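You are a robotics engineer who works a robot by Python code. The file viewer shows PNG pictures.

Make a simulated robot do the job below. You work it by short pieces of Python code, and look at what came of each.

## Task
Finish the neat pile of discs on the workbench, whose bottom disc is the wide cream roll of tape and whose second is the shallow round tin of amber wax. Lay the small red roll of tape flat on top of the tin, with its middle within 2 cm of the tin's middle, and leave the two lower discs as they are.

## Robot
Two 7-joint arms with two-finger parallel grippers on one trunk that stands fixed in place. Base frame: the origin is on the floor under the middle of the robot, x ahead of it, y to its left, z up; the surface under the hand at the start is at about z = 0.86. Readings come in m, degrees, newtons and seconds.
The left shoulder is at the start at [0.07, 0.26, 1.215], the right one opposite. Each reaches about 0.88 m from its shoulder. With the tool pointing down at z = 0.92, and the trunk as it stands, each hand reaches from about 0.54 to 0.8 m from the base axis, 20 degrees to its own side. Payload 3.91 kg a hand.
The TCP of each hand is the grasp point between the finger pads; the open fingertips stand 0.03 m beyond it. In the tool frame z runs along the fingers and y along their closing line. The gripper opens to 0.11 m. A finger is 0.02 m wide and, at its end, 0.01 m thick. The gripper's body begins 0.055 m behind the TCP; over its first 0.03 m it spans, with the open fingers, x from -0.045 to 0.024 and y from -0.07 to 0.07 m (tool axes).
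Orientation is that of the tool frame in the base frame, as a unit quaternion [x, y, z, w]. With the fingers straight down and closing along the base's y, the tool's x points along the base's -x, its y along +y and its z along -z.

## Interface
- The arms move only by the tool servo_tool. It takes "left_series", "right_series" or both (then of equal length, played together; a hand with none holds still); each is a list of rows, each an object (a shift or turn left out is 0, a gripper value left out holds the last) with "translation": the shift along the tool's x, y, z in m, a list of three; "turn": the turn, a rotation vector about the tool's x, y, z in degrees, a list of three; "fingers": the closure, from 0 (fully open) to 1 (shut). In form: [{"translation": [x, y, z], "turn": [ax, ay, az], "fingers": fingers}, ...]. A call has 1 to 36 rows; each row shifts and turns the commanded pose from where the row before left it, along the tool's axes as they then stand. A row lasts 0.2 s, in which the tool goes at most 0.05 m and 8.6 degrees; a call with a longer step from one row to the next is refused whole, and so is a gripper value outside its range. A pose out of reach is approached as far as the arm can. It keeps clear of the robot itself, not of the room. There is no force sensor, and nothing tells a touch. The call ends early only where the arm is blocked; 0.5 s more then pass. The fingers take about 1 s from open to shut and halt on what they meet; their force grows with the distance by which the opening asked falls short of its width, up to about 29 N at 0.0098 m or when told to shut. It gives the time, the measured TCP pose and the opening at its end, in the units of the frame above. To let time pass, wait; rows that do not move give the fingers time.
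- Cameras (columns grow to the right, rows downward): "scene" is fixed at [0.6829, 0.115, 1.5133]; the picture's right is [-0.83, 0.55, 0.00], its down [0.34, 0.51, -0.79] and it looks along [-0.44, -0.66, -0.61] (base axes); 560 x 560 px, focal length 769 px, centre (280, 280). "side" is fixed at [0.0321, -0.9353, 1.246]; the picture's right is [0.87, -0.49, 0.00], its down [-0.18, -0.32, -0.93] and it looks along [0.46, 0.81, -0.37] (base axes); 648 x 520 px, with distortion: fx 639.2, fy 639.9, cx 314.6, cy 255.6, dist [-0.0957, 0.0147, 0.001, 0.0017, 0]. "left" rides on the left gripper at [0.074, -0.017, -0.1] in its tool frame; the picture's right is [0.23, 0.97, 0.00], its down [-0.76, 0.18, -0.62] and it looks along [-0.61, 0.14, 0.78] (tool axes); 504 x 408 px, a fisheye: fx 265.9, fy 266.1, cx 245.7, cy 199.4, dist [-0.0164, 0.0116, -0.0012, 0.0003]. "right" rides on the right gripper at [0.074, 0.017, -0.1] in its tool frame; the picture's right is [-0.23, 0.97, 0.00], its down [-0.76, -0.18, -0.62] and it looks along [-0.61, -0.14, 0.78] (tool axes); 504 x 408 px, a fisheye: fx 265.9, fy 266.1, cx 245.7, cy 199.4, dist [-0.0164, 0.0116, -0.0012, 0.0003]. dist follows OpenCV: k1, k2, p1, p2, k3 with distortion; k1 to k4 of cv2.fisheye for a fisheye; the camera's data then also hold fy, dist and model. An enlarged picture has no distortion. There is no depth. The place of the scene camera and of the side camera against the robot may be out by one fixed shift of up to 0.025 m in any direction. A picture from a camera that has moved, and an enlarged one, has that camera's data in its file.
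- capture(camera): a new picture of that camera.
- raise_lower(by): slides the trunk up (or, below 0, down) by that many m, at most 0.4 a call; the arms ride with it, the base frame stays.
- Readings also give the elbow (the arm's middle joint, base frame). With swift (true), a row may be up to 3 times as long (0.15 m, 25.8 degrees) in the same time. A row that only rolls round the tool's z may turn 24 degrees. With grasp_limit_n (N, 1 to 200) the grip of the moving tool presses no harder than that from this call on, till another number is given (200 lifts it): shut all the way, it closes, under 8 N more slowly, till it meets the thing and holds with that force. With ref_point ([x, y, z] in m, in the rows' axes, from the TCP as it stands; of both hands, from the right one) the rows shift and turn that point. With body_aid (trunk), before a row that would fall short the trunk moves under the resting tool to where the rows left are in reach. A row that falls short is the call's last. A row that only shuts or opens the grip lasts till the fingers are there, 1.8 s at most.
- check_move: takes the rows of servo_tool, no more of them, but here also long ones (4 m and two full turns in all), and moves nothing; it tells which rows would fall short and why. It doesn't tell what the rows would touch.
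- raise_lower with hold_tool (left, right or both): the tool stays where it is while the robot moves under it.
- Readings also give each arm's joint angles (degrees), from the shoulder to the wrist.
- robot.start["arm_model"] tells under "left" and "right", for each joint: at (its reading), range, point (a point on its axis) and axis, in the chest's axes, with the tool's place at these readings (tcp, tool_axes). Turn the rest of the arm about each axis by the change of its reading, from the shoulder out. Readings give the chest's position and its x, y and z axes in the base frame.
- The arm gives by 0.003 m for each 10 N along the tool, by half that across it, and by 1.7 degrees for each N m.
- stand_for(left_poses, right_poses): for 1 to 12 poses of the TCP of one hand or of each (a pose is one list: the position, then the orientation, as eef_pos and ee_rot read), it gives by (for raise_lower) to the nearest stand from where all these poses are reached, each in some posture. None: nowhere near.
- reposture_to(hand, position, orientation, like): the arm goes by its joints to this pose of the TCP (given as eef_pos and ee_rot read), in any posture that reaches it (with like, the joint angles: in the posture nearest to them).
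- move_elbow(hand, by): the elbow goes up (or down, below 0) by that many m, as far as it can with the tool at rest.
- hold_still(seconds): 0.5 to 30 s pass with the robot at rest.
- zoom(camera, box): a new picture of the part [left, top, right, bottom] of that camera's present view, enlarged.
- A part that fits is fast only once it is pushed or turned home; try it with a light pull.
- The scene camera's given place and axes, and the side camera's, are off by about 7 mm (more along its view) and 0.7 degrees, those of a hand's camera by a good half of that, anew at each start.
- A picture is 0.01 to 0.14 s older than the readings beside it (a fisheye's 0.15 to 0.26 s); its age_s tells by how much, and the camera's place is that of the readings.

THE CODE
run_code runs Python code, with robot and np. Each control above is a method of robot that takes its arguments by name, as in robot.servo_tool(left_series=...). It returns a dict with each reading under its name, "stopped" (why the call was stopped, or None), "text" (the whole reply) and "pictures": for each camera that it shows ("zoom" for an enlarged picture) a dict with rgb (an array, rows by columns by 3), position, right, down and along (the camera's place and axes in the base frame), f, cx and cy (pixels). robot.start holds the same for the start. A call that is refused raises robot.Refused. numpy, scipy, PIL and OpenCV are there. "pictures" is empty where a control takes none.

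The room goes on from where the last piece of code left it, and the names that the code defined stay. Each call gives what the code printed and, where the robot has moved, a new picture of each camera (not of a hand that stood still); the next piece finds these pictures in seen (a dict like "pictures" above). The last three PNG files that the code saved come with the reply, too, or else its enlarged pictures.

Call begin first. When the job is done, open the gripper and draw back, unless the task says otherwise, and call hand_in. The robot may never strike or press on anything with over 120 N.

Request:
begin()

```text
The code runs in /workdir/runs/start0.
time_s: 0.0
left_eef_pos: [0.4514, -0.073, 1.1647]
left_ee_rot: [0.0, 1.0, 0.0, 0.0]
left_width: 0.1101
left_joint angles: [131.6, -10.9, -106.0, 84.5, -69.0, 43.0, -172.4]
left_elbow: [0.3489, 0.1584, 1.4519]
right_eef_pos: [0.3591, -0.5225, 1.1208]
right_ee_rot: [0.0, 1.0, 0.0, 0.001]
right_width: 0.11
right_joint angles: [-5.5, 123.5, 6.6, 118.0, -72.8, 29.0, 126.1]
right_elbow: [0.1199, -0.5737, 1.4241]
trunk travel left (down, up): [-0.725, 0.215]
chest position: [0.0002, 0.0001, 1.2148]
chest axes: [[1.0, 0.0, -0.0001], [0.0, 1.0, 0.0003], [0.0001, -0.0003, 1.0]]
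at 0 s; pictures: scene, right, left, side
```

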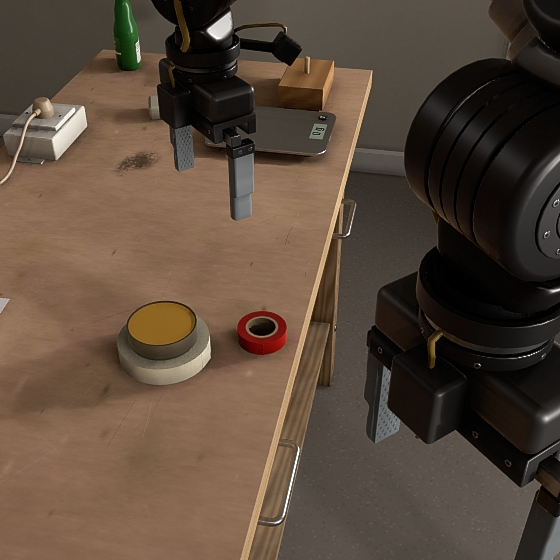

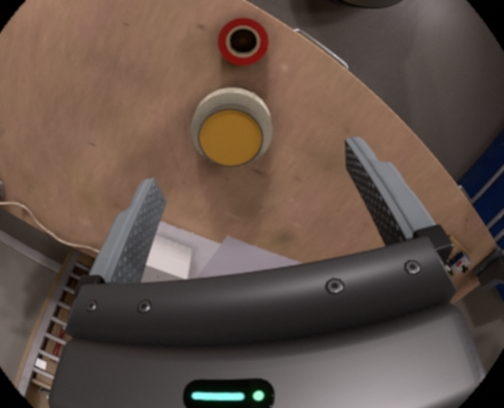

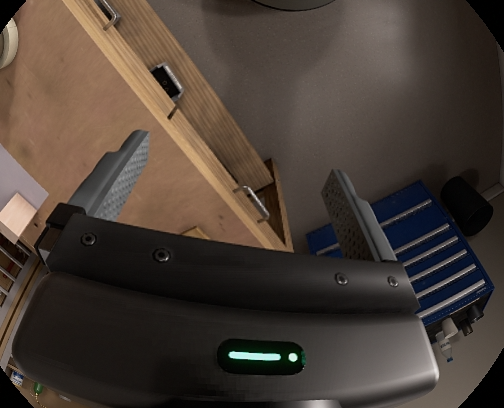

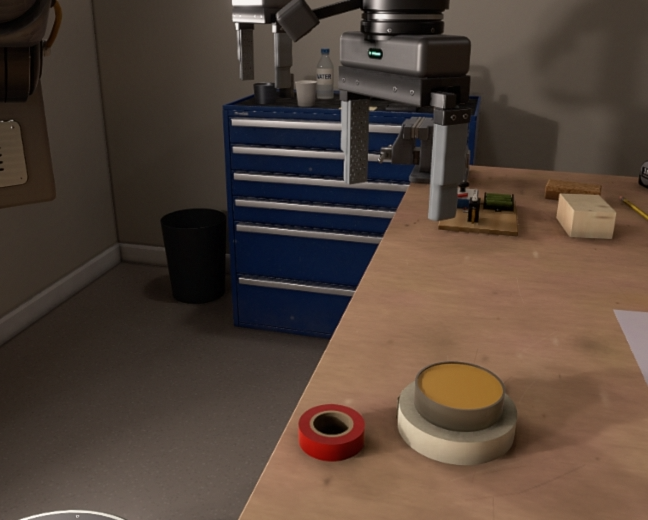

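```python
import numpy as np, json
s=robot.start
for k,v in s.items():
    if k not in('pictures','arm_model'): print(k,v)
for c,p in s['pictures'].items():
    print(c,{k:v for k,v in p.items() if k!='rgb'})
print(s['arm_model'])
z1=robot.zoom(camera='scene',box=[100,260,300,410])
z2=robot.zoom(camera='side',box=[280,330,540,490])
z3=robot.zoom(camera='right',box=[160,0,320,180])
for z in(z1,z2,z3): print({k:(v if k!='rgb' else v.shape) for k,v in z['pictures']['zoom'].items()})
```

```text
stopped None
text time_s: 0.0
left_eef_pos: [0.4514, -0.073, 1.1647]
left_ee_rot: [0.0, 1.0, 0.0, 0.0]
left_width: 0.1101
left_joint angles: [131.6, -10.9, -106.0, 84.5, -69.0, 43.0, -172.4]
left_elbow: [0.3489, 0.1584, 1.4519]
right_eef_pos: [0.3591, -0.5225, 1.1208]
right_ee_rot: [0.0, 1.0, 0.0, 0.001]
right_width: 0.11
right_joint angles: [-5.5, 123.5, 6.6, 118.0, -72.8, 29.0, 126.1]
right_elbow: [0.1199, -0.5737, 1.4241]
trunk travel left (down, up): [-0.725, 0.215]
chest position: [0.0002, 0.0001, 1.2148]
chest axes: [[1.0, 0.0, -0.0001], [0.0, 1.0, 0.0003], [0.0001, -0.0003, 1.0]]
time_s 0.0
left_eef_pos [0.4514, -0.073, 1.1647]
left_ee_rot [0.0, 1.0, 0.0, 0.0]
left_width 0.1101
left_joint angles [131.6, -10.9, -106.0, 84.5, -69.0, 43.0, -172.4]
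left_elbow [0.3489, 0.1584, 1.4519]
right_eef_pos [0.3591, -0.5225, 1.1208]
right_ee_rot [0.0, 1.0, 0.0, 0.001]
right_width 0.11
right_joint angles [-5.5, 123.5, 6.6, 118.0, -72.8, 29.0, 126.1]
right_elbow [0.1199, -0.5737, 1.4241]
trunk travel left (down, up) [-0.725, 0.215]
chest position [0.0002, 0.0001, 1.2148]
chest axes [[1.0, 0.0, -0.0001], [0.0, 1.0, 0.0003], [0.0001, -0.0003, 1.0]]
scene {'position': array([0.6829, 0.115 , 1.5133]), 'right': array([-0.833 ,  0.5533,  0.    ]), 'down': array([ 0.3369,  0.5073, -0.7932]), 'along': array([-0.4389, -0.6607, -0.609 ]), 'f': 769.3, 'cx': 280.0, 'cy': 280.0, 'age_s': 0.102}
right {'position': array([ 0.2852, -0.5034,  1.2199]), 'right': array([ 2.276e-01,  9.738e-01, -4.000e-04]), 'down': array([ 0.762 , -0.1779,  0.6227]), 'along': array([ 0.6062, -0.142 , -0.7825]), 'f': 265.9, 'cx': 245.7, 'cy': 199.4, 'fy': 266.1, 'dist': array([-0.0164,  0.0116, -0.0012,  0.0003]), 'model': 'fisheye', 'age_s': 0.241}
left {'position': array([ 0.3776, -0.0901,  1.2648]), 'right': array([-0.2291,  0.9734,  0.0014]), 'down': array([0.7624, 0.1785, 0.622 ]), 'along': array([ 0.6052,  0.1435, -0.783 ]), 'f': 265.9, 'cx': 245.7, 'cy': 199.4, 'fy': 266.1, 'dist': array([-0.0164,  0.0116, -0.0012,  0.0003]), 'model': 'fisheye', 'age_s': 0.216}
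side {'position': array([ 0.0321, -0.9353,  1.246 ]), 'right': array([ 0.87  , -0.4931,  0.    ]), 'down': array([-0.1828, -0.3225, -0.9288]), 'along': array([ 0.458 ,  0.808 , -0.3707]), 'f': 639.2, 'cx': 314.6, 'cy': 255.6, 'fy': 639.9, 'dist': array([-0.0957,  0.0147,  0.001 ,  0.0017,  0.    ]), 'model': 'radial', 'age_s': 0.07}
{'left': {'at': [131.64, -10.93, -106.02, 84.46, -69.01, 42.95, -172.36], 'range': [[-66.0, 170.0], [-23.0, 147.0], [-147.0, 147.0], [2.0, 144.0], [-84.0, 84.0], [-115.0, 115.0], [-172.0, 172.0]], 'point': [[0.0698, 0.1881, 0.0], [0.0698, 0.2605, 0.0], [0.1531, 0.239, 0.0741], [0.3489, 0.1595, 0.2368], [0.3988, -0.0657, 0.197], [0.4511, -0.0727, 0.1402], [0.4511, -0.0727, 0.0852]], 'axis': [[0.0, -1.0, 0.0003], [-0.6646, 0.0002, 0.7472], [-0.7337, 0.1895, -0.6525], [0.6779, 0.2708, -0.6835], [-0.7257, 0.0974, -0.6811], [0.1328, 0.9911, 0.0002], [0.0004, -0.0003, 1.0]], 'slides': [False, False, False, False, False, False, False], 'tcp': [0.451, -0.0727, -0.0498], 'tool_axes': [[-1.0, -0.0001, 0.0004], [-0.0001, 1.0, 0.0003], [-0.0004, 0.0003, -1.0]]}, 'right': {'at': [-5.52, 123.51, 6.64, 118.02, -72.85, 29.04, 126.14], 'range': [[-66.0, 170.0], [-23.0, 147.0], [-147.0, 147.0], [2.0, 144.0], [-84.0, 84.0], [-115.0, 115.0], [-172.0, 172.0]], 'point': [[0.0698, -0.1874, 0.0001], [0.0698, -0.2598, 0.0002], [0.0759, -0.3544, 0.0626], [0.1208, -0.5733, 0.2082], [0.3355, -0.4912, 0.1635], [0.3577, -0.5216, 0.0957], [0.3577, -0.5216, 0.0407]], 'axis': [[0.0, -1.0, 0.0003], [-0.9954, 0.0, 0.096], [0.053, -0.8336, 0.5498], [-0.0356, 0.5486, 0.8353], [0.5156, -0.7059, 0.4856], [0.8075, 0.5899, 0.0001], [0.0002, -0.0001, -1.0]], 'slides': [False, False, False, False, False, False, False], 'tcp': [0.3578, -0.5216, -0.0943], 'tool_axes': [[-1.0, -0.0001, -0.0002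], [-0.0001, 1.0, -0.0001], [0.0002, -0.0001, -1.0]]}}
{'position': array([0.6829, 0.115 , 1.5133]), 'right': array([-0.833 ,  0.5533,  0.    ]), 'down': array([ 0.3369,  0.5073, -0.7932]), 'along': array([-0.4389, -0.6607, -0.609 ]), 'f': 2154.0, 'cx': 504.0, 'cy': 126.0, 'age_s': 0.102, 'rgb': (560, 560, 3)}
{'position': array([ 0.0321, -0.9353,  1.246 ]), 'right': array([ 0.87  , -0.4931,  0.    ]), 'down': array([-0.1828, -0.3225, -0.9288]), 'along': array([ 0.458 ,  0.808 , -0.3707]), 'f': 1559.6, 'cx': 85.9, 'cy': -123.2, 'age_s': 0.07, 'rgb': (520, 648, 3)}
{'position': array([ 0.2852, -0.5034,  1.2199]), 'right': array([ 2.276e-01,  9.738e-01, -4.000e-04]), 'down': array([ 0.762 , -0.1779,  0.6227]), 'along': array([ 0.6062, -0.142 , -0.7825]), 'f': 552.4, 'cx': 268.6, 'cy': 544.2, 'age_s': 0.241, 'rgb': (504, 504, 3)}
at 0 s; pictures: 002_zoom.png, 003_zoom.png, 004_zoom.png
```

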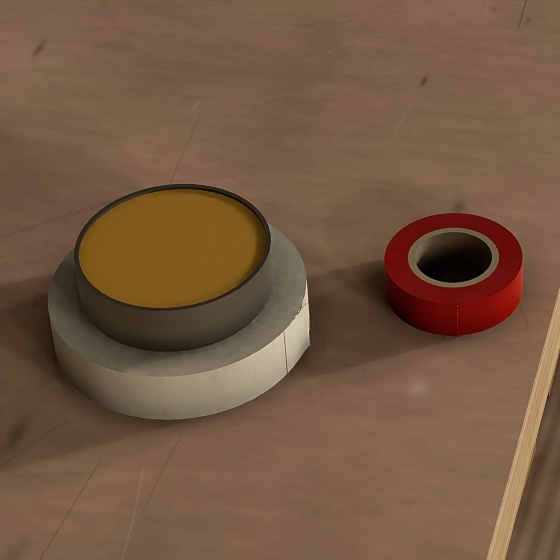

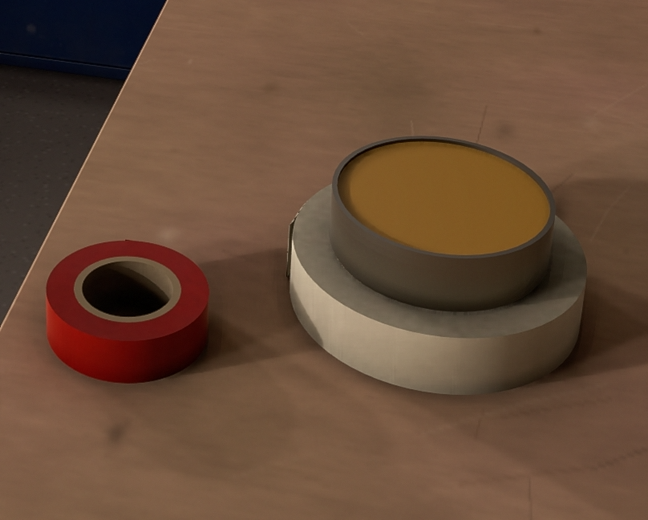

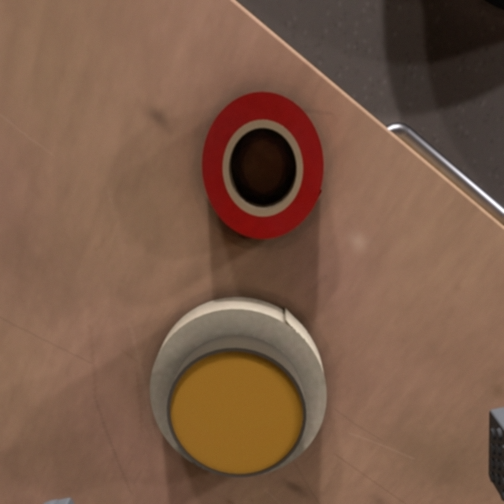

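```python
Z=[z['pictures']['zoom'] for z in (z1,z2,z3)]
def ray(p,u,v):
    d=p['along']+p['right']*(u-p['cx'])/p['f']+p['down']*(v-p['cy'])/p['f']
    return np.array(p['position']),d/np.linalg.norm(d)
def tri(rs):
    A=np.zeros((3,3));b=np.zeros(3)
    for o,d in rs:
        M=np.eye(3)-np.outer(d,d);A+=M;b+=M@o
    x=np.linalg.solve(A,b)
    return x,[np.linalg.norm((np.eye(3)-np.outer(d,d))@(x-o)) for o,d in rs]
def onz(p,u,v,z):
    o,d=ray(p,u,v);return o+d*(z-o[2])/d[2]
np.set_printoptions(precision=4,suppress=True)
red=[(454,257),(127,289),(263,166)];tin=[(173,246),(443,196),(237,412)]
for n,pts in(('red',red),('tin',tin)):
    rs=[ray(p,*q) for p,q in zip(Z,pts)]
    print(n,tri(rs),tri(rs[:2]),tri(rs[1:]),tri(rs[::2]))
for z in (0.87,0.88,0.89):
    print(z,[onz(p,*q,z) for p,q in zip(Z,red)])
    print(np.linalg.norm(onz(Z[2],202,166,z)-onz(Z[2],324,166,z)),np.linalg.norm(onz(Z[0],385,257,z)-onz(Z[0],523,257,z)),np.linalg.norm(onz(Z[1],46,289,z)-onz(Z[1],209,289,z)))
for z in (0.90,0.91,0.92):
    print(z,[onz(p,*q,z) for p,q in zip(Z,tin)])
    print(np.linalg.norm(onz(Z[2],168,412,z)-onz(Z[2],307,412,z)))
```

```text
red (array([ 0.2994, -0.5088,  0.8755]), [np.float64(0.003485717843025439), np.float64(0.006583013799664369), np.float64(0.009739175049996364)]) (array([ 0.294 , -0.5086,  0.8748]), [np.float64(0.0014910833627432918), np.float64(0.0014910833627433655)]) (array([ 0.3017, -0.5082,  0.8725]), [np.float64(0.008011106839979095), np.float64(0.008011106839978984)]) (array([ 0.3032, -0.5082,  0.8801]), [np.float64(0.006233262326518789), np.float64(0.006233262326518614)])
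tin (array([ 0.4146, -0.5524,  0.907 ]), [np.float64(0.0031877051707822324), np.float64(0.005458797425262898), np.float64(0.008261469401990056)]) (array([ 0.4102, -0.5527,  0.9048]), [np.float64(0.000850306688186517), np.float64(0.000850306688186545)]) (array([ 0.4173, -0.5526,  0.9052]), [np.float64(0.006717484209299295), np.float64(0.006717484209299533)]) (array([ 0.4166, -0.551 ,  0.9121]), [np.float64(0.005242527262230588), np.float64(0.0052425272622307955)])
0.87 [array([ 0.2923, -0.5141,  0.87  ]), array([ 0.2961, -0.5022,  0.87  ]), array([ 0.309 , -0.5121,  0.87  ])]
0.06393029546297557 0.06270892684981835 0.06377707879989893
0.88 [array([ 0.2984, -0.5043,  0.88  ]), array([ 0.2891, -0.5137,  0.88  ]), array([ 0.3083, -0.5119,  0.88  ])]
0.06210319356349062 0.061734126183724494 0.06208087989564622
0.89 [array([ 0.3044, -0.4945,  0.89  ]), array([ 0.282 , -0.5252,  0.89  ]), array([ 0.3076, -0.5116,  0.89  ])]
0.06027609166400582 0.06075932551763051 0.06038468099139366
0.9 [array([ 0.4086, -0.5586,  0.9   ]), array([ 0.4145, -0.5472,  0.9   ]), array([ 0.4263, -0.5567,  0.9   ])]
0.08642143581112728
0.91 [array([ 0.4131, -0.5477,  0.91  ]), array([ 0.4034, -0.5584,  0.91  ]), array([ 0.4219, -0.555 ,  0.91  ])]
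0.08371992171887574
0.92 [array([ 0.4176, -0.5367,  0.92  ]), array([ 0.3924, -0.5696,  0.92  ]), array([ 0.4175, -0.5533,  0.92  ])]
0.08101840762662423
at 0 s; pictures: none, as the robot has not moved
```

```python
from scipy.spatial.transform import Rotation as R
import cv2
from PIL import Image
last=robot.start
def pose(r=None):
    r=r or last
    return np.array(r['right_eef_pos']),R.from_quat(r['right_ee_rot'])
def rows_to(p,rot=None,step=0.03,astep=6,fingers=None,fr=None):
    p0,r0=fr or pose()
    rot=r0 if rot is None else rot
    d=np.array(p)-p0; rv=(r0.inv()*rot).as_rotvec()
    n=max(1,int(np.ceil(max(np.linalg.norm(d)/step,np.degrees(np.linalg.norm(rv))/astep))))
    rows=[];r=r0
    for i in range(n):
        row={'translation':r.inv().apply(d/n).tolist(),'turn':np.degrees(rv/n).tolist()}
        if fingers is not None: row['fingers']=fingers
        rows.append(row); r=r*R.from_rotvec(rv/n)
    return rows
def show(r): print({k:r[k] for k in ('time_s','stopped','right_eef_pos','right_ee_rot','right_width','right_joint angles','right_elbow','chest position')})
def go(p,rot=None,**k):
    global last
    kw={x:k.pop(x) for x in ('grasp_limit_n',) if x in k}
    last=robot.servo_tool(right_series=rows_to(p,rot,**k),**kw); show(last); return last
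DOWN=R.from_quat([0,1,0,0])
views=[Z[2]]
a=rows_to([0.305,-0.512,1.0],DOWN); print(robot.check_move(right_series=a+rows_to([0.305,-0.512,0.895],DOWN,fr=(np.array([0.305,-0.512,1.0]),DOWN)))['text'])
print(robot.check_move(right_series=a+rows_to([0.42,-0.555,0.94],DOWN,fr=(np.array([0.305,-0.512,1.0]),DOWN)))['text'])
go([0.305,-0.512,1.0],DOWN)
```

```text
every row is in reach
every row is in reach
{'time_s': 1.6, 'stopped': None, 'right_eef_pos': [0.3027, -0.5104, 1.001], 'right_ee_rot': [0.0, 1.0, 0.0, 0.001], 'right_width': 0.11, 'right_joint angles': [-2.0, 111.5, -8.3, 132.0, -67.9, 9.2, 132.6], 'right_elbow': [0.1049, -0.6158, 1.3493], 'chest position': [0.0002, 0.0004, 1.2152]}
at 2 s; pictures: scene, right, side
```

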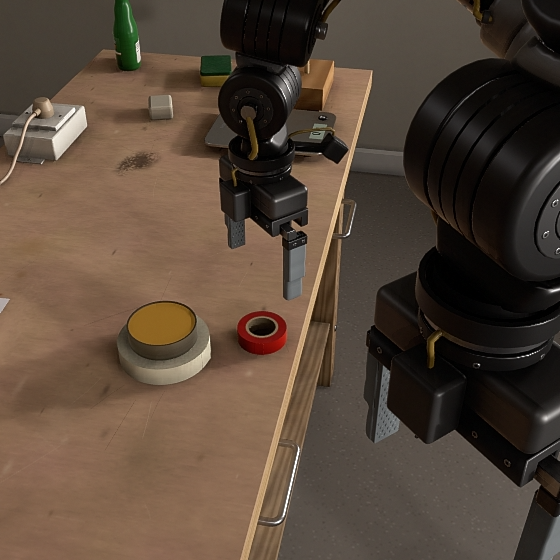

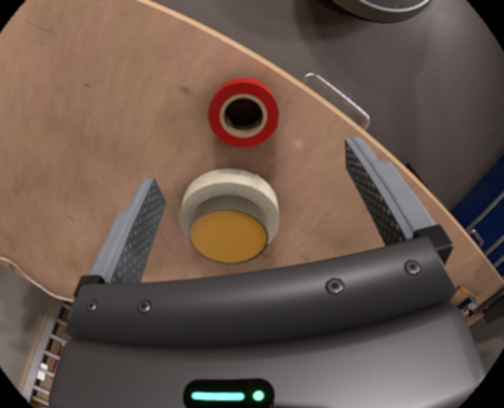

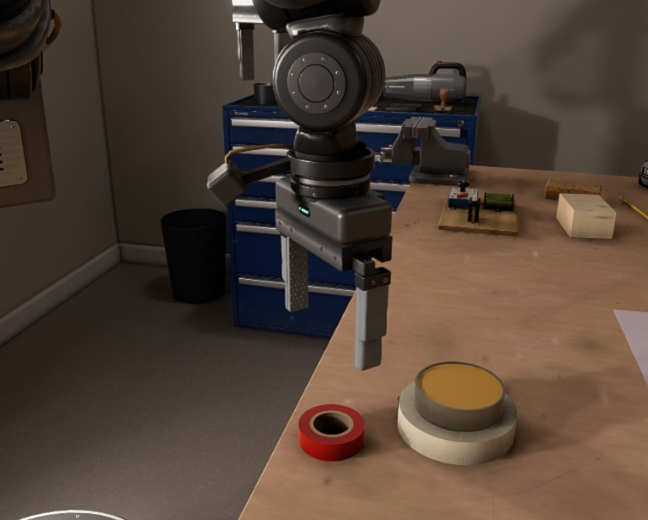

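```python
V=[]
def snap(box):
    r=robot.zoom(camera='right',box=box); V.append(r['pictures']['zoom']); return r
snap([150,60,330,280])
s1=robot.zoom(camera='side',box=[260,240,540,490])['pictures']['zoom']
s2=robot.zoom(camera='scene',box=[110,190,330,410])['pictures']['zoom']
P1=pose()[0]
def proj(p,x):
    d=np.array(x)-p['position'];z=d@p['along']
    return np.array([p['cx']+p['f']*(d@p['right'])/z,p['cy']+p['f']*(d@p['down'])/z])
for p in (V[0],s1,s2):
    print([proj(p,P1+[dx,dy,-0.03]) for dy in(-0.055,0.055) for dx in(-0.01,0.01)])
```

```text
[array([ 69.9345, 256.9293]), array([ 99.4381, 312.1838]), array([471.068, 171.806]), array([470.6496, 239.8699])]
[array([256.7584, 253.419 ]), array([297.6056, 240.6034]), array([124.717 , 145.3439]), array([161.6482, 135.9722])]
[array([326.81  , 133.4138]), array([291.2016, 146.525 ]), array([453.7321, 249.8997]), array([416.4289, 265.2825])]
at 2 s; pictures: 009_zoom.png, 010_zoom.png, 011_zoom.png
```

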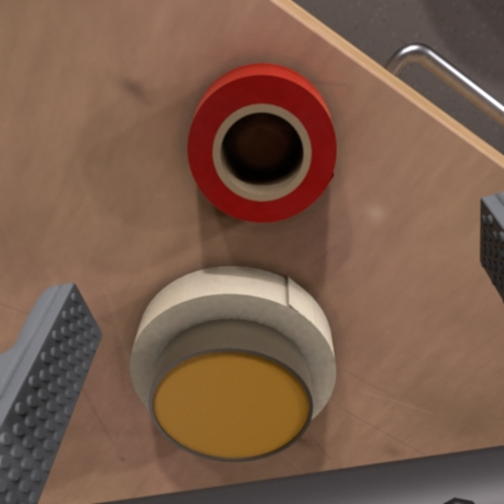

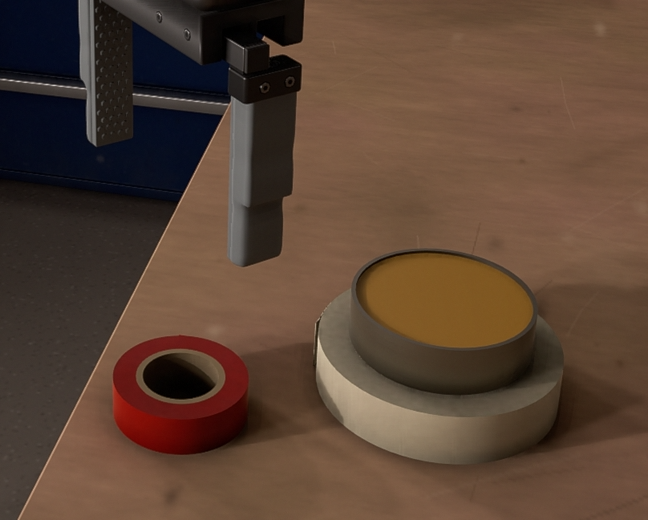

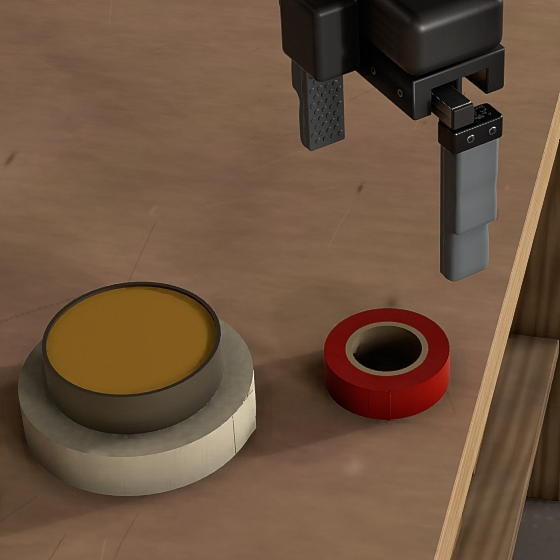

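```python
go([0.42,-0.555,1.0],DOWN)
robot.hold_still(seconds=0.5)
snap([170,0,350,200])
s3=robot.zoom(camera='side',box=[300,230,580,490])['pictures']['zoom']
s4=robot.zoom(camera='scene',box=[80,180,300,400])['pictures']['zoom']
last=robot.hold_still(seconds=0.5);P2=pose()[0];show(last)
for p in (V[1],s3,s4):
    print([proj(p,P2+[dx,dy,-0.03]) for dy in(-0.055,0.055) for dx in(-0.01,0.01)])
```

```text
{'time_s': 3.1, 'stopped': None, 'right_eef_pos': [0.4199, -0.5556, 0.9982], 'right_ee_rot': [0.0, 1.0, 0.001, 0.0], 'right_width': 0.11, 'right_joint angles': [-32.4, 121.2, 10.3, 104.9, -58.3, 18.7, 122.0], 'right_elbow': [0.2054, -0.5805, 1.3684], 'chest position': [0.0001, -0.0001, 1.2152]}
{'time_s': 4.1, 'stopped': None, 'right_eef_pos': [0.4197, -0.5557, 0.9982], 'right_ee_rot': [0.0, 1.0, 0.0, 0.001], 'right_width': 0.11, 'right_joint angles': [-32.3, 121.1, 10.2, 105.0, -58.4, 18.6, 122.1], 'right_elbow': [0.2054, -0.5805, 1.3684], 'chest position': [0.0003, -0.0, 1.2152]}
[array([ 28.1991, 433.1594]), array([ 55.6454, 484.5561]), array([398.8246, 353.7761]), array([398.7399, 417.0494])]
[array([462.8882, 245.8932]), array([495.9709, 234.3041]), array([299.836 , 147.7385]), array([330.6447, 139.1816])]
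[array([143.3518, 196.0167]), array([104.51 , 209.762]), array([251.194 , 318.3262]), array([210.1445, 334.5102])]
at 4 s; pictures: scene, right, side, 014_zoom.png, 015_zoom.png, 016_zoom.png
```

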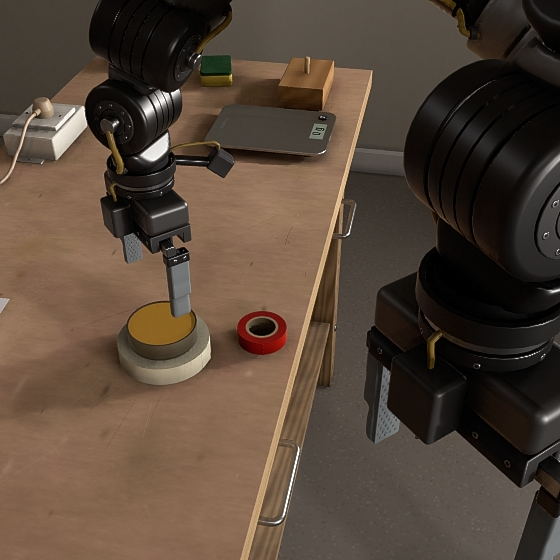

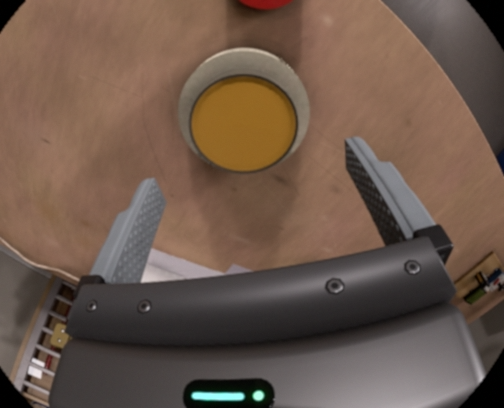

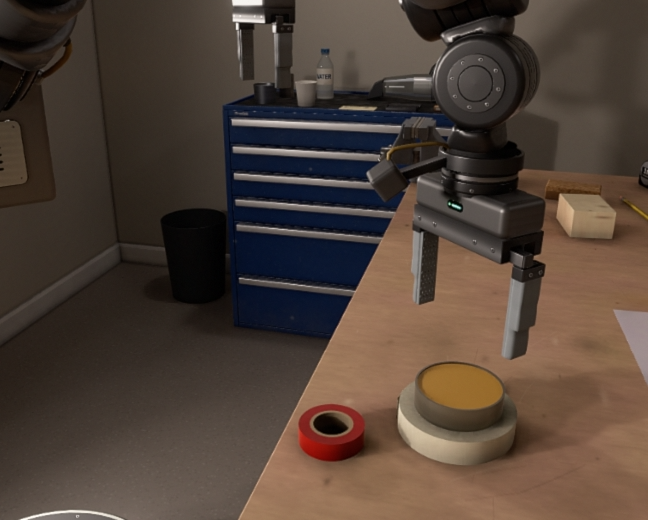

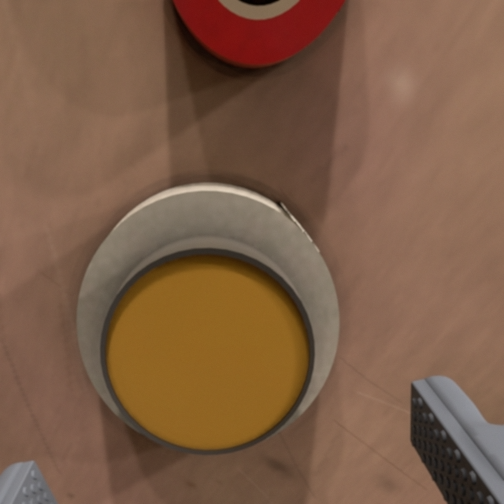

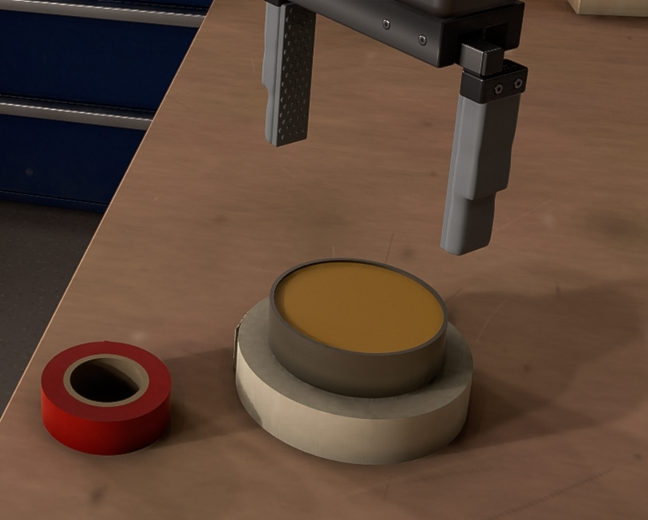

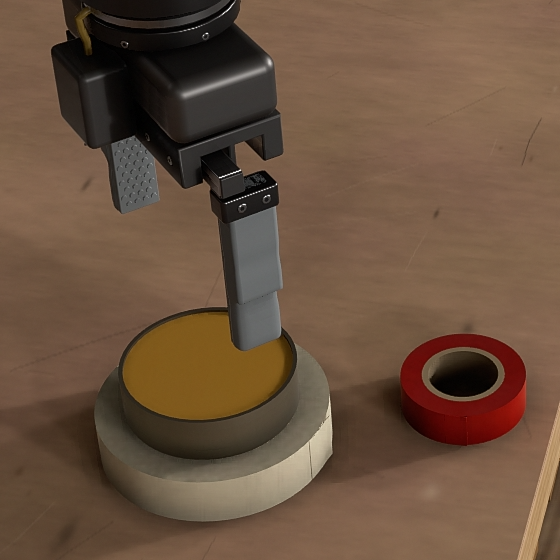

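```python
from scipy.optimize import least_squares
def adj(p,e):
    M=np.array([p['right'],p['down'],p['along']]).T
    M2=M@R.from_rotvec(e[3:]).as_matrix()
    q=dict(p);q['position']=np.array(p['position'])+M@e[:3];q['right'],q['down'],q['along']=M2.T
    return q
th=np.linspace(0,2*np.pi,360)
def projs(p,X):
    d=X-p['position'];z=d@p['along']
    return np.c_[p['cx']+p['f']*(d@p['right'])/z,p['cy']+p['f']*(d@p['down'])/z]
def circ(c,r): return np.c_[c[0]+r*np.cos(th),c[1]+r*np.sin(th),np.full_like(th,c[2])]
def bb(p,c,r):
    u=projs(p,circ(c,r));return np.array([u[:,0].min(),u[:,0].max(),u[:,1].min(),u[:,1].max()])
N=np.nan
obs=[('h',Z[2],'core',[222,303,119,216]),('h',Z[2],'red',[202,324,92,238]),('h',Z[2],'tin',[168,307,349,476]),
('h',V[0],'core',[213,311,103,201]),('h',V[0],'red',[188,336,N,222]),('h',V[0],'tin',[151,314,349,461]),('h',V[1],'tin',[100,314,249,454]),('h',V[1],'core',[N,N,N,19]),
('sc',Z[0],'core',[408,499,228,287]),('sc',Z[0],'red',[385,523,213,304]),('sc',Z[0],'tin',[74,271,183,310]),('sc',Z[0],'redb',[N,N,N,335]),('sc',Z[0],'cream',[48,307,N,377]),('sc',Z[0],'creamb',[N,N,N,419]),
('sd',Z[1],'core',[74,181,256,322]),('sd',Z[1],'red',[46,209,240,340]),('sd',Z[1],'tin',[332,555,136,258]),('sd',Z[1],'redb',[N,N,N,382]),('sd',Z[1],'cream',[291,587,N,337]),('sd',Z[1],'creamb',[N,N,N,394])]
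pts=[('h',V[0],P1+[-.01,-.055,-.03],(74,284)),('h',V[0],P1+[.01,-.055,-.03],(102,334)),('h',V[0],P1+[-.01,.055,-.03],(482,199)),('h',V[0],P1+[.01,.055,-.03],(480,258)),
('sc',s2,P1+[-.01,-.055,-.03],(344,142)),('sc',s2,P1+[.01,-.055,-.03],(310,151)),('sc',s2,P1+[.01,.055,-.03],(441,273)),
('sc',s4,P2+[-.01,-.055,-.03],(160,203)),('sc',s4,P2+[.01,-.055,-.03],(123,213)),('sc',s4,P2+[.01,.055,-.03],(232,343)),
('sd',s1,P1+[-.01,.055,-.03],(98,147)),('sd',s1,P1+[.01,.055,-.03],(133,139)),('sd',s1,P1+[-.01,-.055,-.03],(229,259)),
('sd',s3,P2+[-.01,.055,-.03],(277,146)),('sd',s3,P2+[.01,.055,-.03],(307,139)),('sd',s3,P2+[-.01,-.055,-.03],(441,248))]
def unpack(x):
    E={'h':x[0:6],'sc':x[6:12],'sd':x[12:18]}
    C={'core':(x[18:21],x[21]),'red':(x[18:21],x[22]),'tin':(x[23:26],x[26]),'redb':([x[18],x[19],x[27]],x[22]),'cream':(x[28:31],x[31]),'creamb':([x[28],x[29],x[27]],x[31])}
    return E,C
def res(x):
    E,C=unpack(x);o=[]
    for c,p,n,b in obs:
        d=bb(adj(p,E[c]),*C[n])-b;o+=list(d[~np.isnan(d)]/1.2)
    for c,p,X,u in pts: o+=list((proj(adj(p,E[c]),X)-u)/3)
    o+=list(E['h']/([.003]*3+[.007]*3))
    for c in('sc','sd'): o+=list(E[c]/([.012]*3+[.012]*3))
    return np.array(o)
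x0=np.r_[np.zeros(18),.305,-.512,.88,.02,.031,.42,-.555,.91,.042,.86,.42,-.555,.885,.058]
sol=least_squares(res,x0,x_scale=0.01);E,C=unpack(sol.x);print(E,C,sep='\n');print(np.round(res(sol.x),1))
print(np.sqrt(np.diag(np.linalg.inv(sol.jac.T@sol.jac)))[18:])
```

```text
{'h': array([ 0.0014, -0.0065, -0.0001,  0.0014, -0.0185, -0.0033]), 'sc': array([-0.0085, -0.0031,  0.0054, -0.0001, -0.0017, -0.0013]), 'sd': array([ 0.0068, -0.0009,  0.0075, -0.0021,  0.0099, -0.0031])}
{'core': (array([ 0.3032, -0.5157,  0.8785]), np.float64(0.02046258839863657)), 'red': (array([ 0.3032, -0.5157,  0.8785]), np.float64(0.030803093461649337)), 'tin': (array([ 0.4178, -0.5593,  0.9089]), np.float64(0.04167960094834212)), 'redb': ([np.float64(0.3031537273522085), np.float64(-0.5156505005355093), np.float64(0.8599913280795446)], np.float64(0.030803093461649337)), 'cream': (array([ 0.4177, -0.5591,  0.8851]), np.float64(0.05615982668263484)), 'creamb': ([np.float64(0.4177414407464865), np.float64(-0.5590651434150319), np.float64(0.8599913280795446)], np.float64(0.05615982668263484))}
[-0.1 -0.4  0.1  0.4 -0.5 -0.8 -0.4  0.4 -0.6 -0.7 -0.3  1.4  0.3  0.7
  0.9 -0.   0.3  0.8  0.2 -0.4 -0.4 -0.5 -0.1  0.8  0.5 -0.9 -0.2 -0.8
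 -0.   0.3 -0.3  0.6 -0.1 -0.4  0.  -0.4  0.4 -0.7  0.3  0.2 -0.3 -0.4
  0.3 -0.4  0.5 -0.3  0.3 -0.2  0.3  0.3 -0.2  0.2  0.5  0.8 -0.  -0.3
 -0.3 -0.2  0.4 -0.5  0.3  0.   0.9 -1.2  1.3 -0.1 -1.6 -0.3 -1.   2.2
  1.1 -1.   0.5  0.4 -0.7 -0.2  0.9 -0.4  0.3  0.9 -0.2 -0.4 -0.5 -0.4
  0.4 -0.9 -0.5 -0.9 -0.3  0.9  0.1  0.3 -0.9  0.2  0.5 -2.2 -0.   0.2
 -2.6 -0.5 -0.7 -0.3  0.5 -0.  -0.1 -0.1  0.6 -0.1  0.6 -0.2  0.8 -0.3]
[0.0005 0.0005 0.0006 0.0001 0.0002 0.0005 0.0004 0.0006 0.0002 0.0007
 0.0006 0.0006 0.0007 0.0003]
at 4 s; pictures: none, as the robot has not moved
```

```python
RED=np.array([0.3032,-0.5157]);TIN=np.array([0.4178,-0.5593])
go([*RED,1.0],DOWN)
go([*RED,0.92],DOWN,step=0.02)
last=robot.hold_still(seconds=0.5);show(last)
a=robot.zoom(camera='side',box=[260,340,440,490]);b=robot.zoom(camera='scene',box=[190,240,330,380])
```

```text
{'time_s': 5.6, 'stopped': None, 'right_eef_pos': [0.3042, -0.5183, 0.9994], 'right_ee_rot': [0.0, 1.0, 0.0, 0.001], 'right_width': 0.11, 'right_joint angles': [-0.9, 110.8, -9.5, 130.5, -68.6, 9.1, 130.6], 'right_elbow': [0.1001, -0.6182, 1.344], 'chest position': [0.0003, -0.0, 1.2149]}
{'time_s': 7.0, 'stopped': None, 'right_eef_pos': [0.3037, -0.5155, 0.9216], 'right_ee_rot': [0.001, 1.0, 0.001, -0.001], 'right_width': 0.11, 'right_joint angles': [-17.7, 103.2, -3.4, 127.6, -65.4, -2.5, 128.8], 'right_elbow': [0.1225, -0.6288, 1.2856], 'chest position': [-0.0001, 0.0001, 1.215]}
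{'time_s': 7.5, 'stopped': None, 'right_eef_pos': [0.3031, -0.514, 0.9195], 'right_ee_rot': [0.001, 1.0, 0.001, -0.001], 'right_width': 0.11, 'right_joint angles': [-17.9, 103.1, -3.3, 127.6, -65.3, -2.6, 128.7], 'right_elbow': [0.1225, -0.6288, 1.2856], 'chest position': [0.0002, -0.0001, 1.2149]}
at 7 s; pictures: scene, right, side, 022_zoom.png, 023_zoom.png
```

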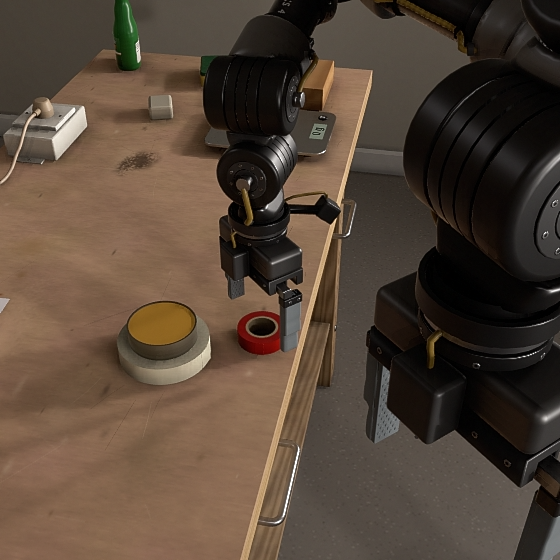

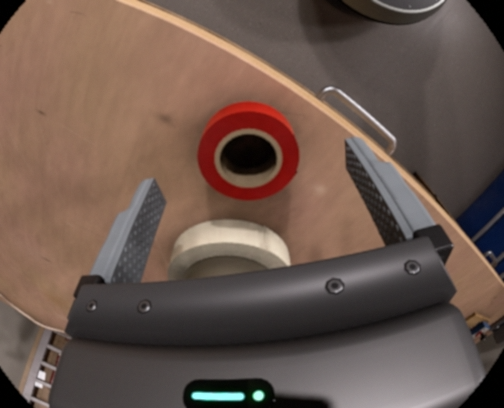

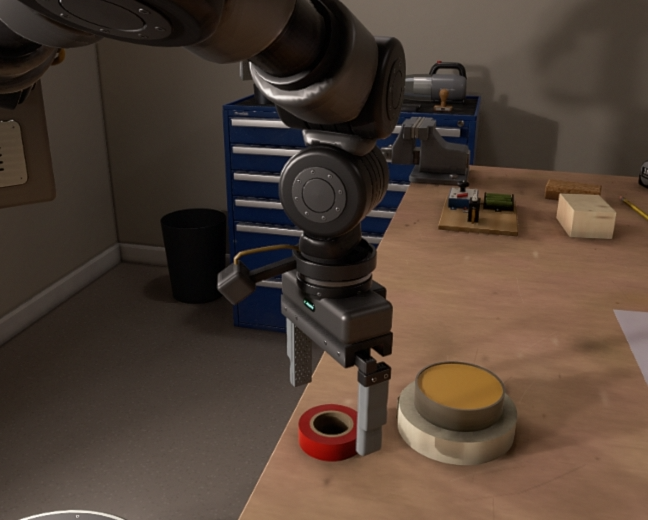

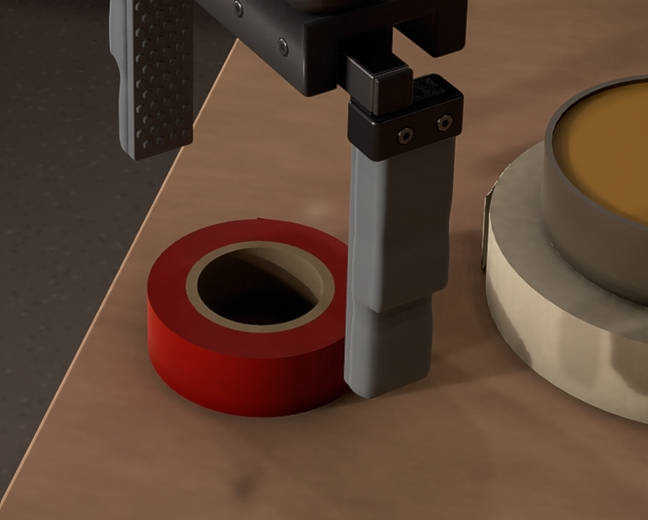

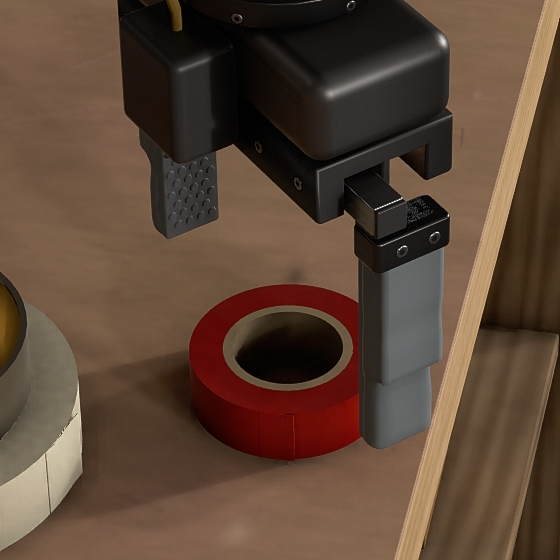

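```python
last=robot.servo_tool(right_series=[{'translation':[0,-0.0005,0.0125]},{'translation':[0,0,0.0125]}]);show(last)
last=robot.hold_still(seconds=0.5);show(last)
from PIL import ImageDraw
def overlay(cam,box,key,circs,name,extra=[]):
    p=robot.zoom(camera=cam,box=box)['pictures']['zoom'];q=adj(p,E[key])
    im=Image.fromarray(p['rgb']);d=ImageDraw.Draw(im)
    for c,r in circs:
        for u in projs(q,circ(c,r))[::6]: d.ellipse([u[0]-.7,u[1]-.7,u[0]+.7,u[1]+.7],fill='cyan')
    for X in extra:
        u=proj(q,X);d.ellipse([u[0]-2,u[1]-2,u[0]+2,u[1]+2],fill='lime')
    im.save(name);return p
P=pose()[0];tips=[P+[dx,dy,-0.03] for dy in(-0.055,0.055) for dx in(-0.01,0.01)]
cs=[C['red'],C['core'],C['redb']]
overlay('side',[260,340,440,490],'sd',cs,'a.png',tips);overlay('scene',[190,260,330,400],'sc',cs,'b.png',tips);overlay('right',[120,80,400,290],'h',cs,'c.png',tips);
```

```text
{'time_s': 8.3, 'stopped': None, 'right_eef_pos': [0.3017, -0.516, 0.8945], 'right_ee_rot': [0.001, 1.0, 0.001, -0.001], 'right_width': 0.11, 'right_joint angles': [-25.7, 101.8, 0.1, 125.7, -62.6, -5.7, 127.0], 'right_elbow': [0.132, -0.6305, 1.2733], 'chest position': [0.0001, 0.0002, 1.215]}
{'time_s': 8.8, 'stopped': None, 'right_eef_pos': [0.3017, -0.5161, 0.8945], 'right_ee_rot': [0.001, 1.0, 0.001, -0.001], 'right_width': 0.11, 'right_joint angles': [-25.6, 101.8, 0.1, 125.7, -62.7, -5.7, 127.0], 'right_elbow': [0.1331, -0.6324, 1.2706], 'chest position': [0.0002, -0.0, 1.2149]}
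at 9 s; pictures: scene, right, side, a.png, b.png, c.png
```

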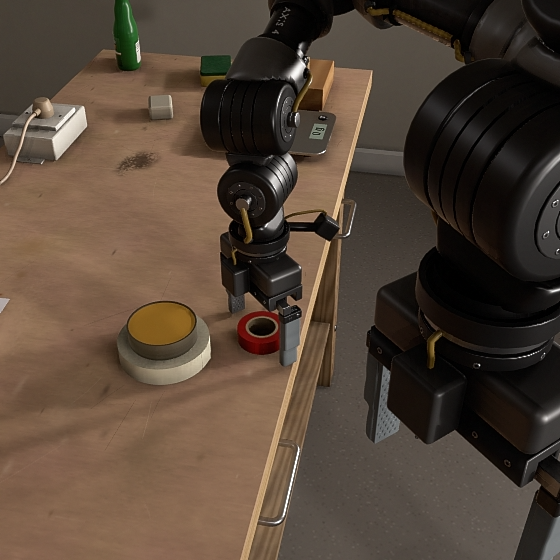

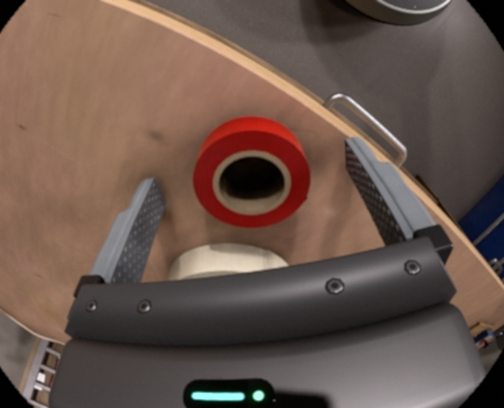

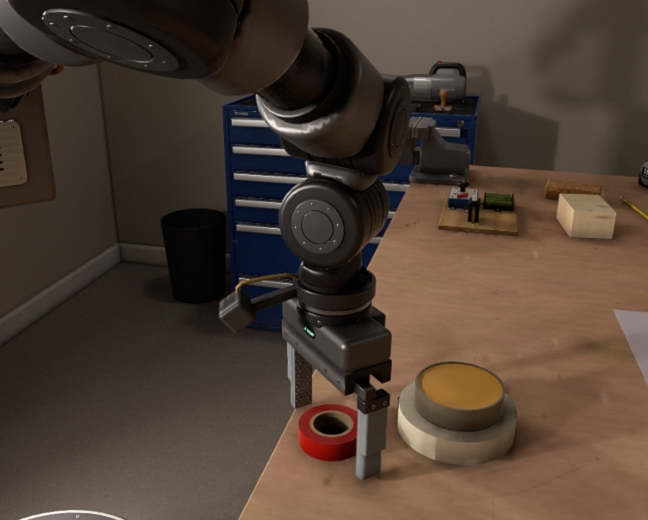

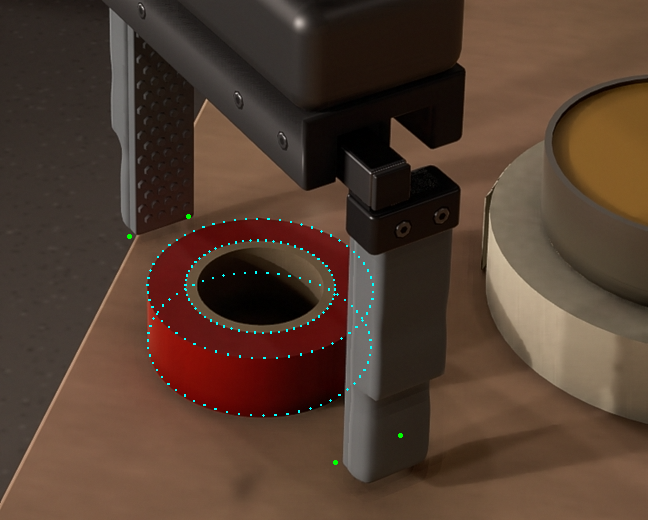

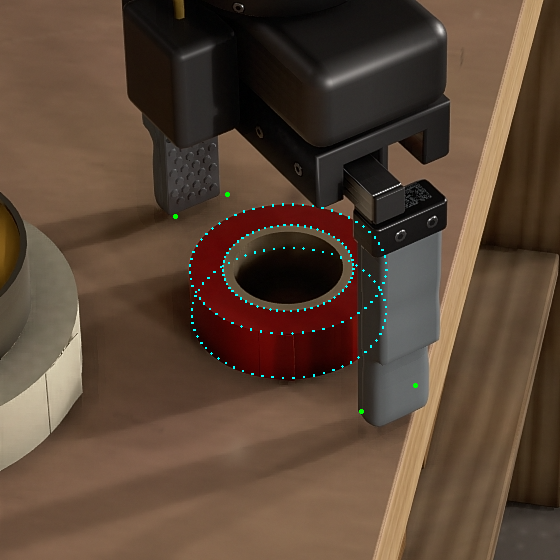

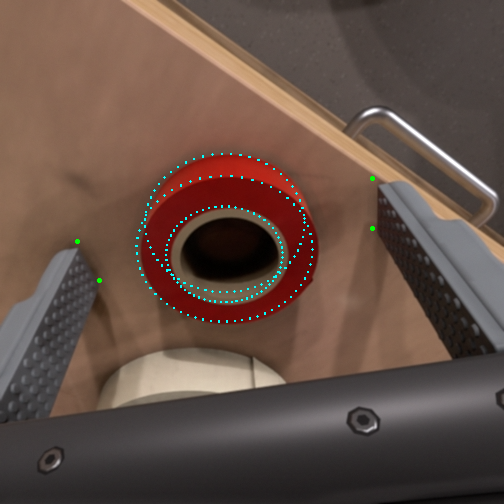

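```python
last=robot.servo_tool(right_series=[{'fingers':0.3}],grasp_limit_n=12);show(last)
last=robot.servo_tool(right_series=[{'fingers':1.0}]);show(last)
last=robot.hold_still(seconds=0.8);show(last);PG=pose()[0]
if 0.055<last['right_width']<0.066:
    last=robot.servo_tool(right_series=[{'translation':[0,0,-0.005]},{'translation':[0,0,-0.0075]},{'translation':[0,0,-0.0075]}]);show(last)
    last=robot.hold_still(seconds=0.5);show(last)
dz=np.array([0,0,0.02])
cs=[(np.array(c)+dz,r) for c,r in (C['red'],C['core'],C['redb'])]
overlay('side',[260,340,440,490],'sd',cs,'a.png');overlay('scene',[190,260,330,400],'sc',cs,'b.png');overlay('right',[120,80,400,290],'h',cs,'c.png');
```

```text
{'time_s': 10.8, 'stopped': None, 'right_eef_pos': [0.3029, -0.5142, 0.8955], 'right_ee_rot': [0.0, 1.0, -0.001, -0.004], 'right_width': 0.0783, 'right_joint angles': [-27.3, 102.4, 1.3, 125.8, -62.3, -5.7, 127.5], 'right_elbow': [0.1359, -0.6283, 1.2728], 'chest position': [0.0001, -0.0, 1.2149]}
{'time_s': 12.2, 'stopped': None, 'right_eef_pos': [0.3025, -0.5146, 0.8955], 'right_ee_rot': [0.0, 1.0, 0.0, -0.004], 'right_width': 0.0616, 'right_joint angles': [-26.9, 102.2, 1.0, 125.7, -62.5, -5.7, 127.3], 'right_elbow': [0.1318, -0.6318, 1.2715], 'chest position': [0.0001, 0.0001, 1.2149]}
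{'time_s': 13.0, 'stopped': None, 'right_eef_pos': [0.3033, -0.5164, 0.8943], 'right_ee_rot': [0.0, 1.0, 0.0, -0.004], 'right_width': 0.0614, 'right_joint angles': [-26.5, 102.2, 0.8, 125.7, -62.6, -5.6, 127.3], 'right_elbow': [0.1318, -0.6318, 1.2715], 'chest position': [0.0002, -0.0, 1.2149]}
{'time_s': 14.0, 'stopped': None, 'right_eef_pos': [0.3024, -0.515, 0.915], 'right_ee_rot': [0.0, 1.0, 0.0, -0.004], 'right_width': 0.0614, 'right_joint angles': [-19.2, 102.7, -2.6, 127.3, -65.5, -3.2, 128.5], 'right_elbow': [0.1282, -0.6306, 1.2817], 'chest position': [0.0001, 0.0001, 1.2149]}
{'time_s': 14.5, 'stopped': None, 'right_eef_pos': [0.3026, -0.5152, 0.9149], 'right_ee_rot': [0.0, 1.0, 0.0, -0.004], 'right_width': 0.0614, 'right_joint angles': [-19.2, 102.7, -2.5, 127.3, -65.5, -3.2, 128.5], 'right_elbow': [0.1282, -0.6306, 1.2817], 'chest position': [0.0001, -0.0, 1.2149]}
at 15 s; pictures: scene, right, side, a.png, b.png, c.png
```

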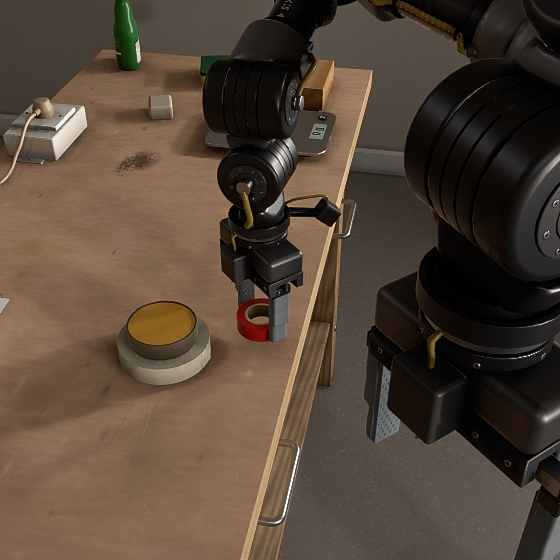

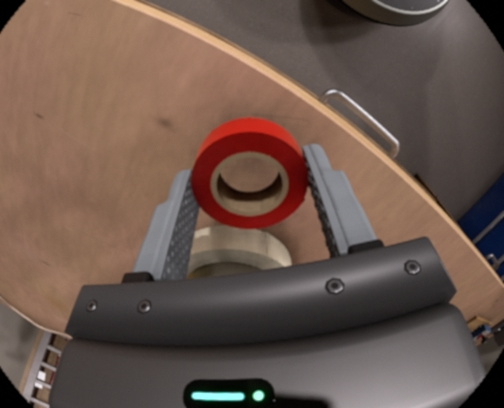

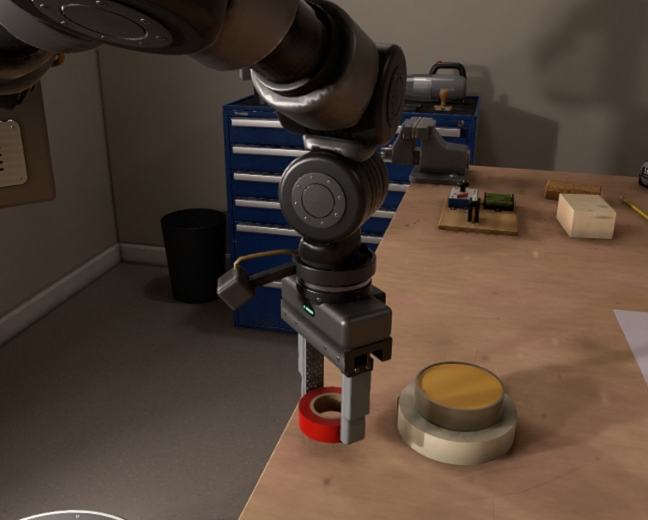

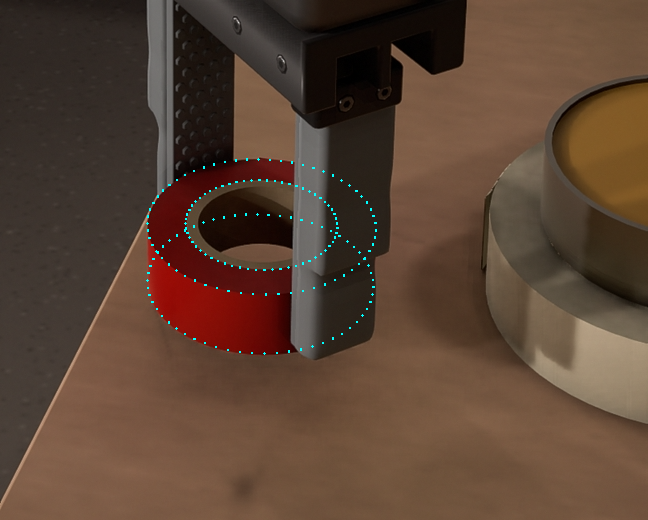

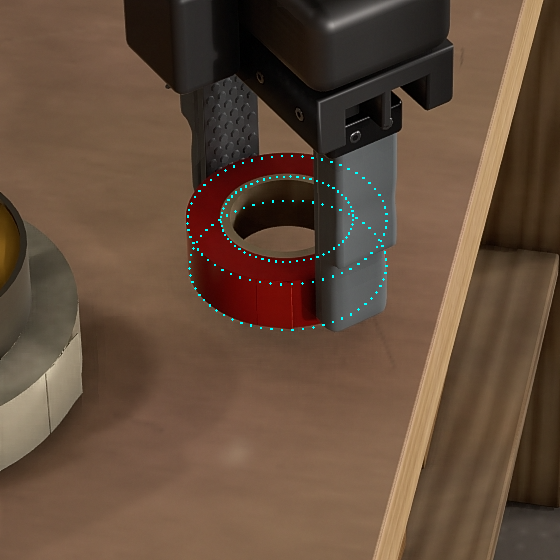

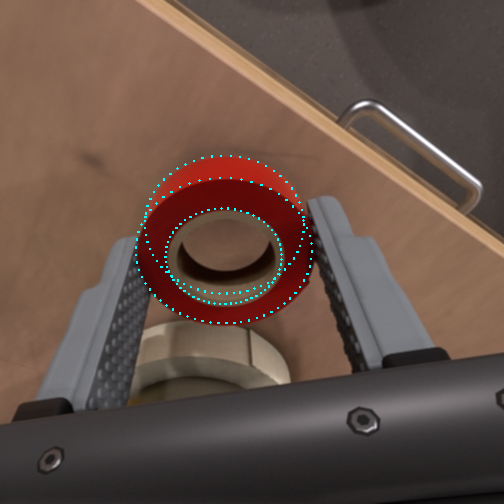

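```python
off=np.array([0.3026,-0.5152])-RED
go([0.3026,-0.5152,0.985],step=0.02)
go([*(TIN+off),0.985],step=0.02)
go([*(TIN+off),0.955],step=0.01)
last=robot.hold_still(seconds=0.5);show(last)
P=pose()[0]
dz=np.array([*(TIN-RED),P[2]-0.8948])
cs=[(np.array(c)+dz,r) for c,r in (C['red'],C['core'],C['redb'])]+[C['tin']]
overlay('side',[370,320,550,470],'sd',cs,'a.png');overlay('scene',[95,255,235,395],'sc',cs,'b.png');overlay('right',[120,70,400,280],'h',cs,'c.png');
# wax depth from the far edge of wax in the first enlarged views
for key,p,v in(('sc',Z[0],190),('sd',Z[1],144)):
    q=adj(p,E[key]);print([(d,round(bb(q,C['tin'][0]-[0,0,d],0.040)[2],1)) for d in(0,.001,.002,.003,.004)],v)
```

```text
{'time_s': 15.8, 'stopped': None, 'right_eef_pos': [0.3021, -0.5125, 0.9876], 'right_ee_rot': [0.0, 1.0, 0.0, -0.004], 'right_width': 0.0614, 'right_joint angles': [-3.8, 109.0, -7.1, 131.0, -69.6, 7.4, 131.8], 'right_elbow': [0.1082, -0.618, 1.3308], 'chest position': [0.0001, 0.0002, 1.2149]}
{'time_s': 17.7, 'stopped': None, 'right_eef_pos': [0.4193, -0.559, 0.985], 'right_ee_rot': [0.0, 1.0, 0.0, -0.004], 'right_width': 0.0614, 'right_joint angles': [-34.9, 120.0, 11.5, 103.8, -58.5, 17.5, 120.9], 'right_elbow': [0.2043, -0.5835, 1.3586], 'chest position': [0.0002, -0.0001, 1.2149]}
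{'time_s': 18.9, 'stopped': None, 'right_eef_pos': [0.415, -0.5605, 0.9544], 'right_ee_rot': [0.0, 1.0, 0.0, -0.004], 'right_width': 0.0614, 'right_joint angles': [-39.1, 118.7, 11.8, 104.1, -55.5, 14.3, 121.3], 'right_elbow': [0.2109, -0.5882, 1.3395], 'chest position': [0.0003, -0.0002, 1.2149]}
{'time_s': 19.4, 'stopped': None, 'right_eef_pos': [0.4148, -0.5604, 0.9546], 'right_ee_rot': [0.0, 1.0, 0.0, -0.004], 'right_width': 0.0614, 'right_joint angles': [-39.0, 118.7, 11.8, 104.1, -55.5, 14.4, 121.3], 'right_elbow': [0.2109, -0.5882, 1.3395], 'chest position': [0.0003, -0.0001, 1.2149]}
[(0, np.float64(185.7)), (0.001, np.float64(187.5)), (0.002, np.float64(189.2)), (0.003, np.float64(191.0)), (0.004, np.float64(192.7))] 190
[(0, np.float64(137.7)), (0.001, np.float64(139.9)), (0.002, np.float64(142.0)), (0.003, np.float64(144.1)), (0.004, np.float64(146.2))] 144
at 19 s; pictures: scene, right, side, a.png, b.png, c.png
```

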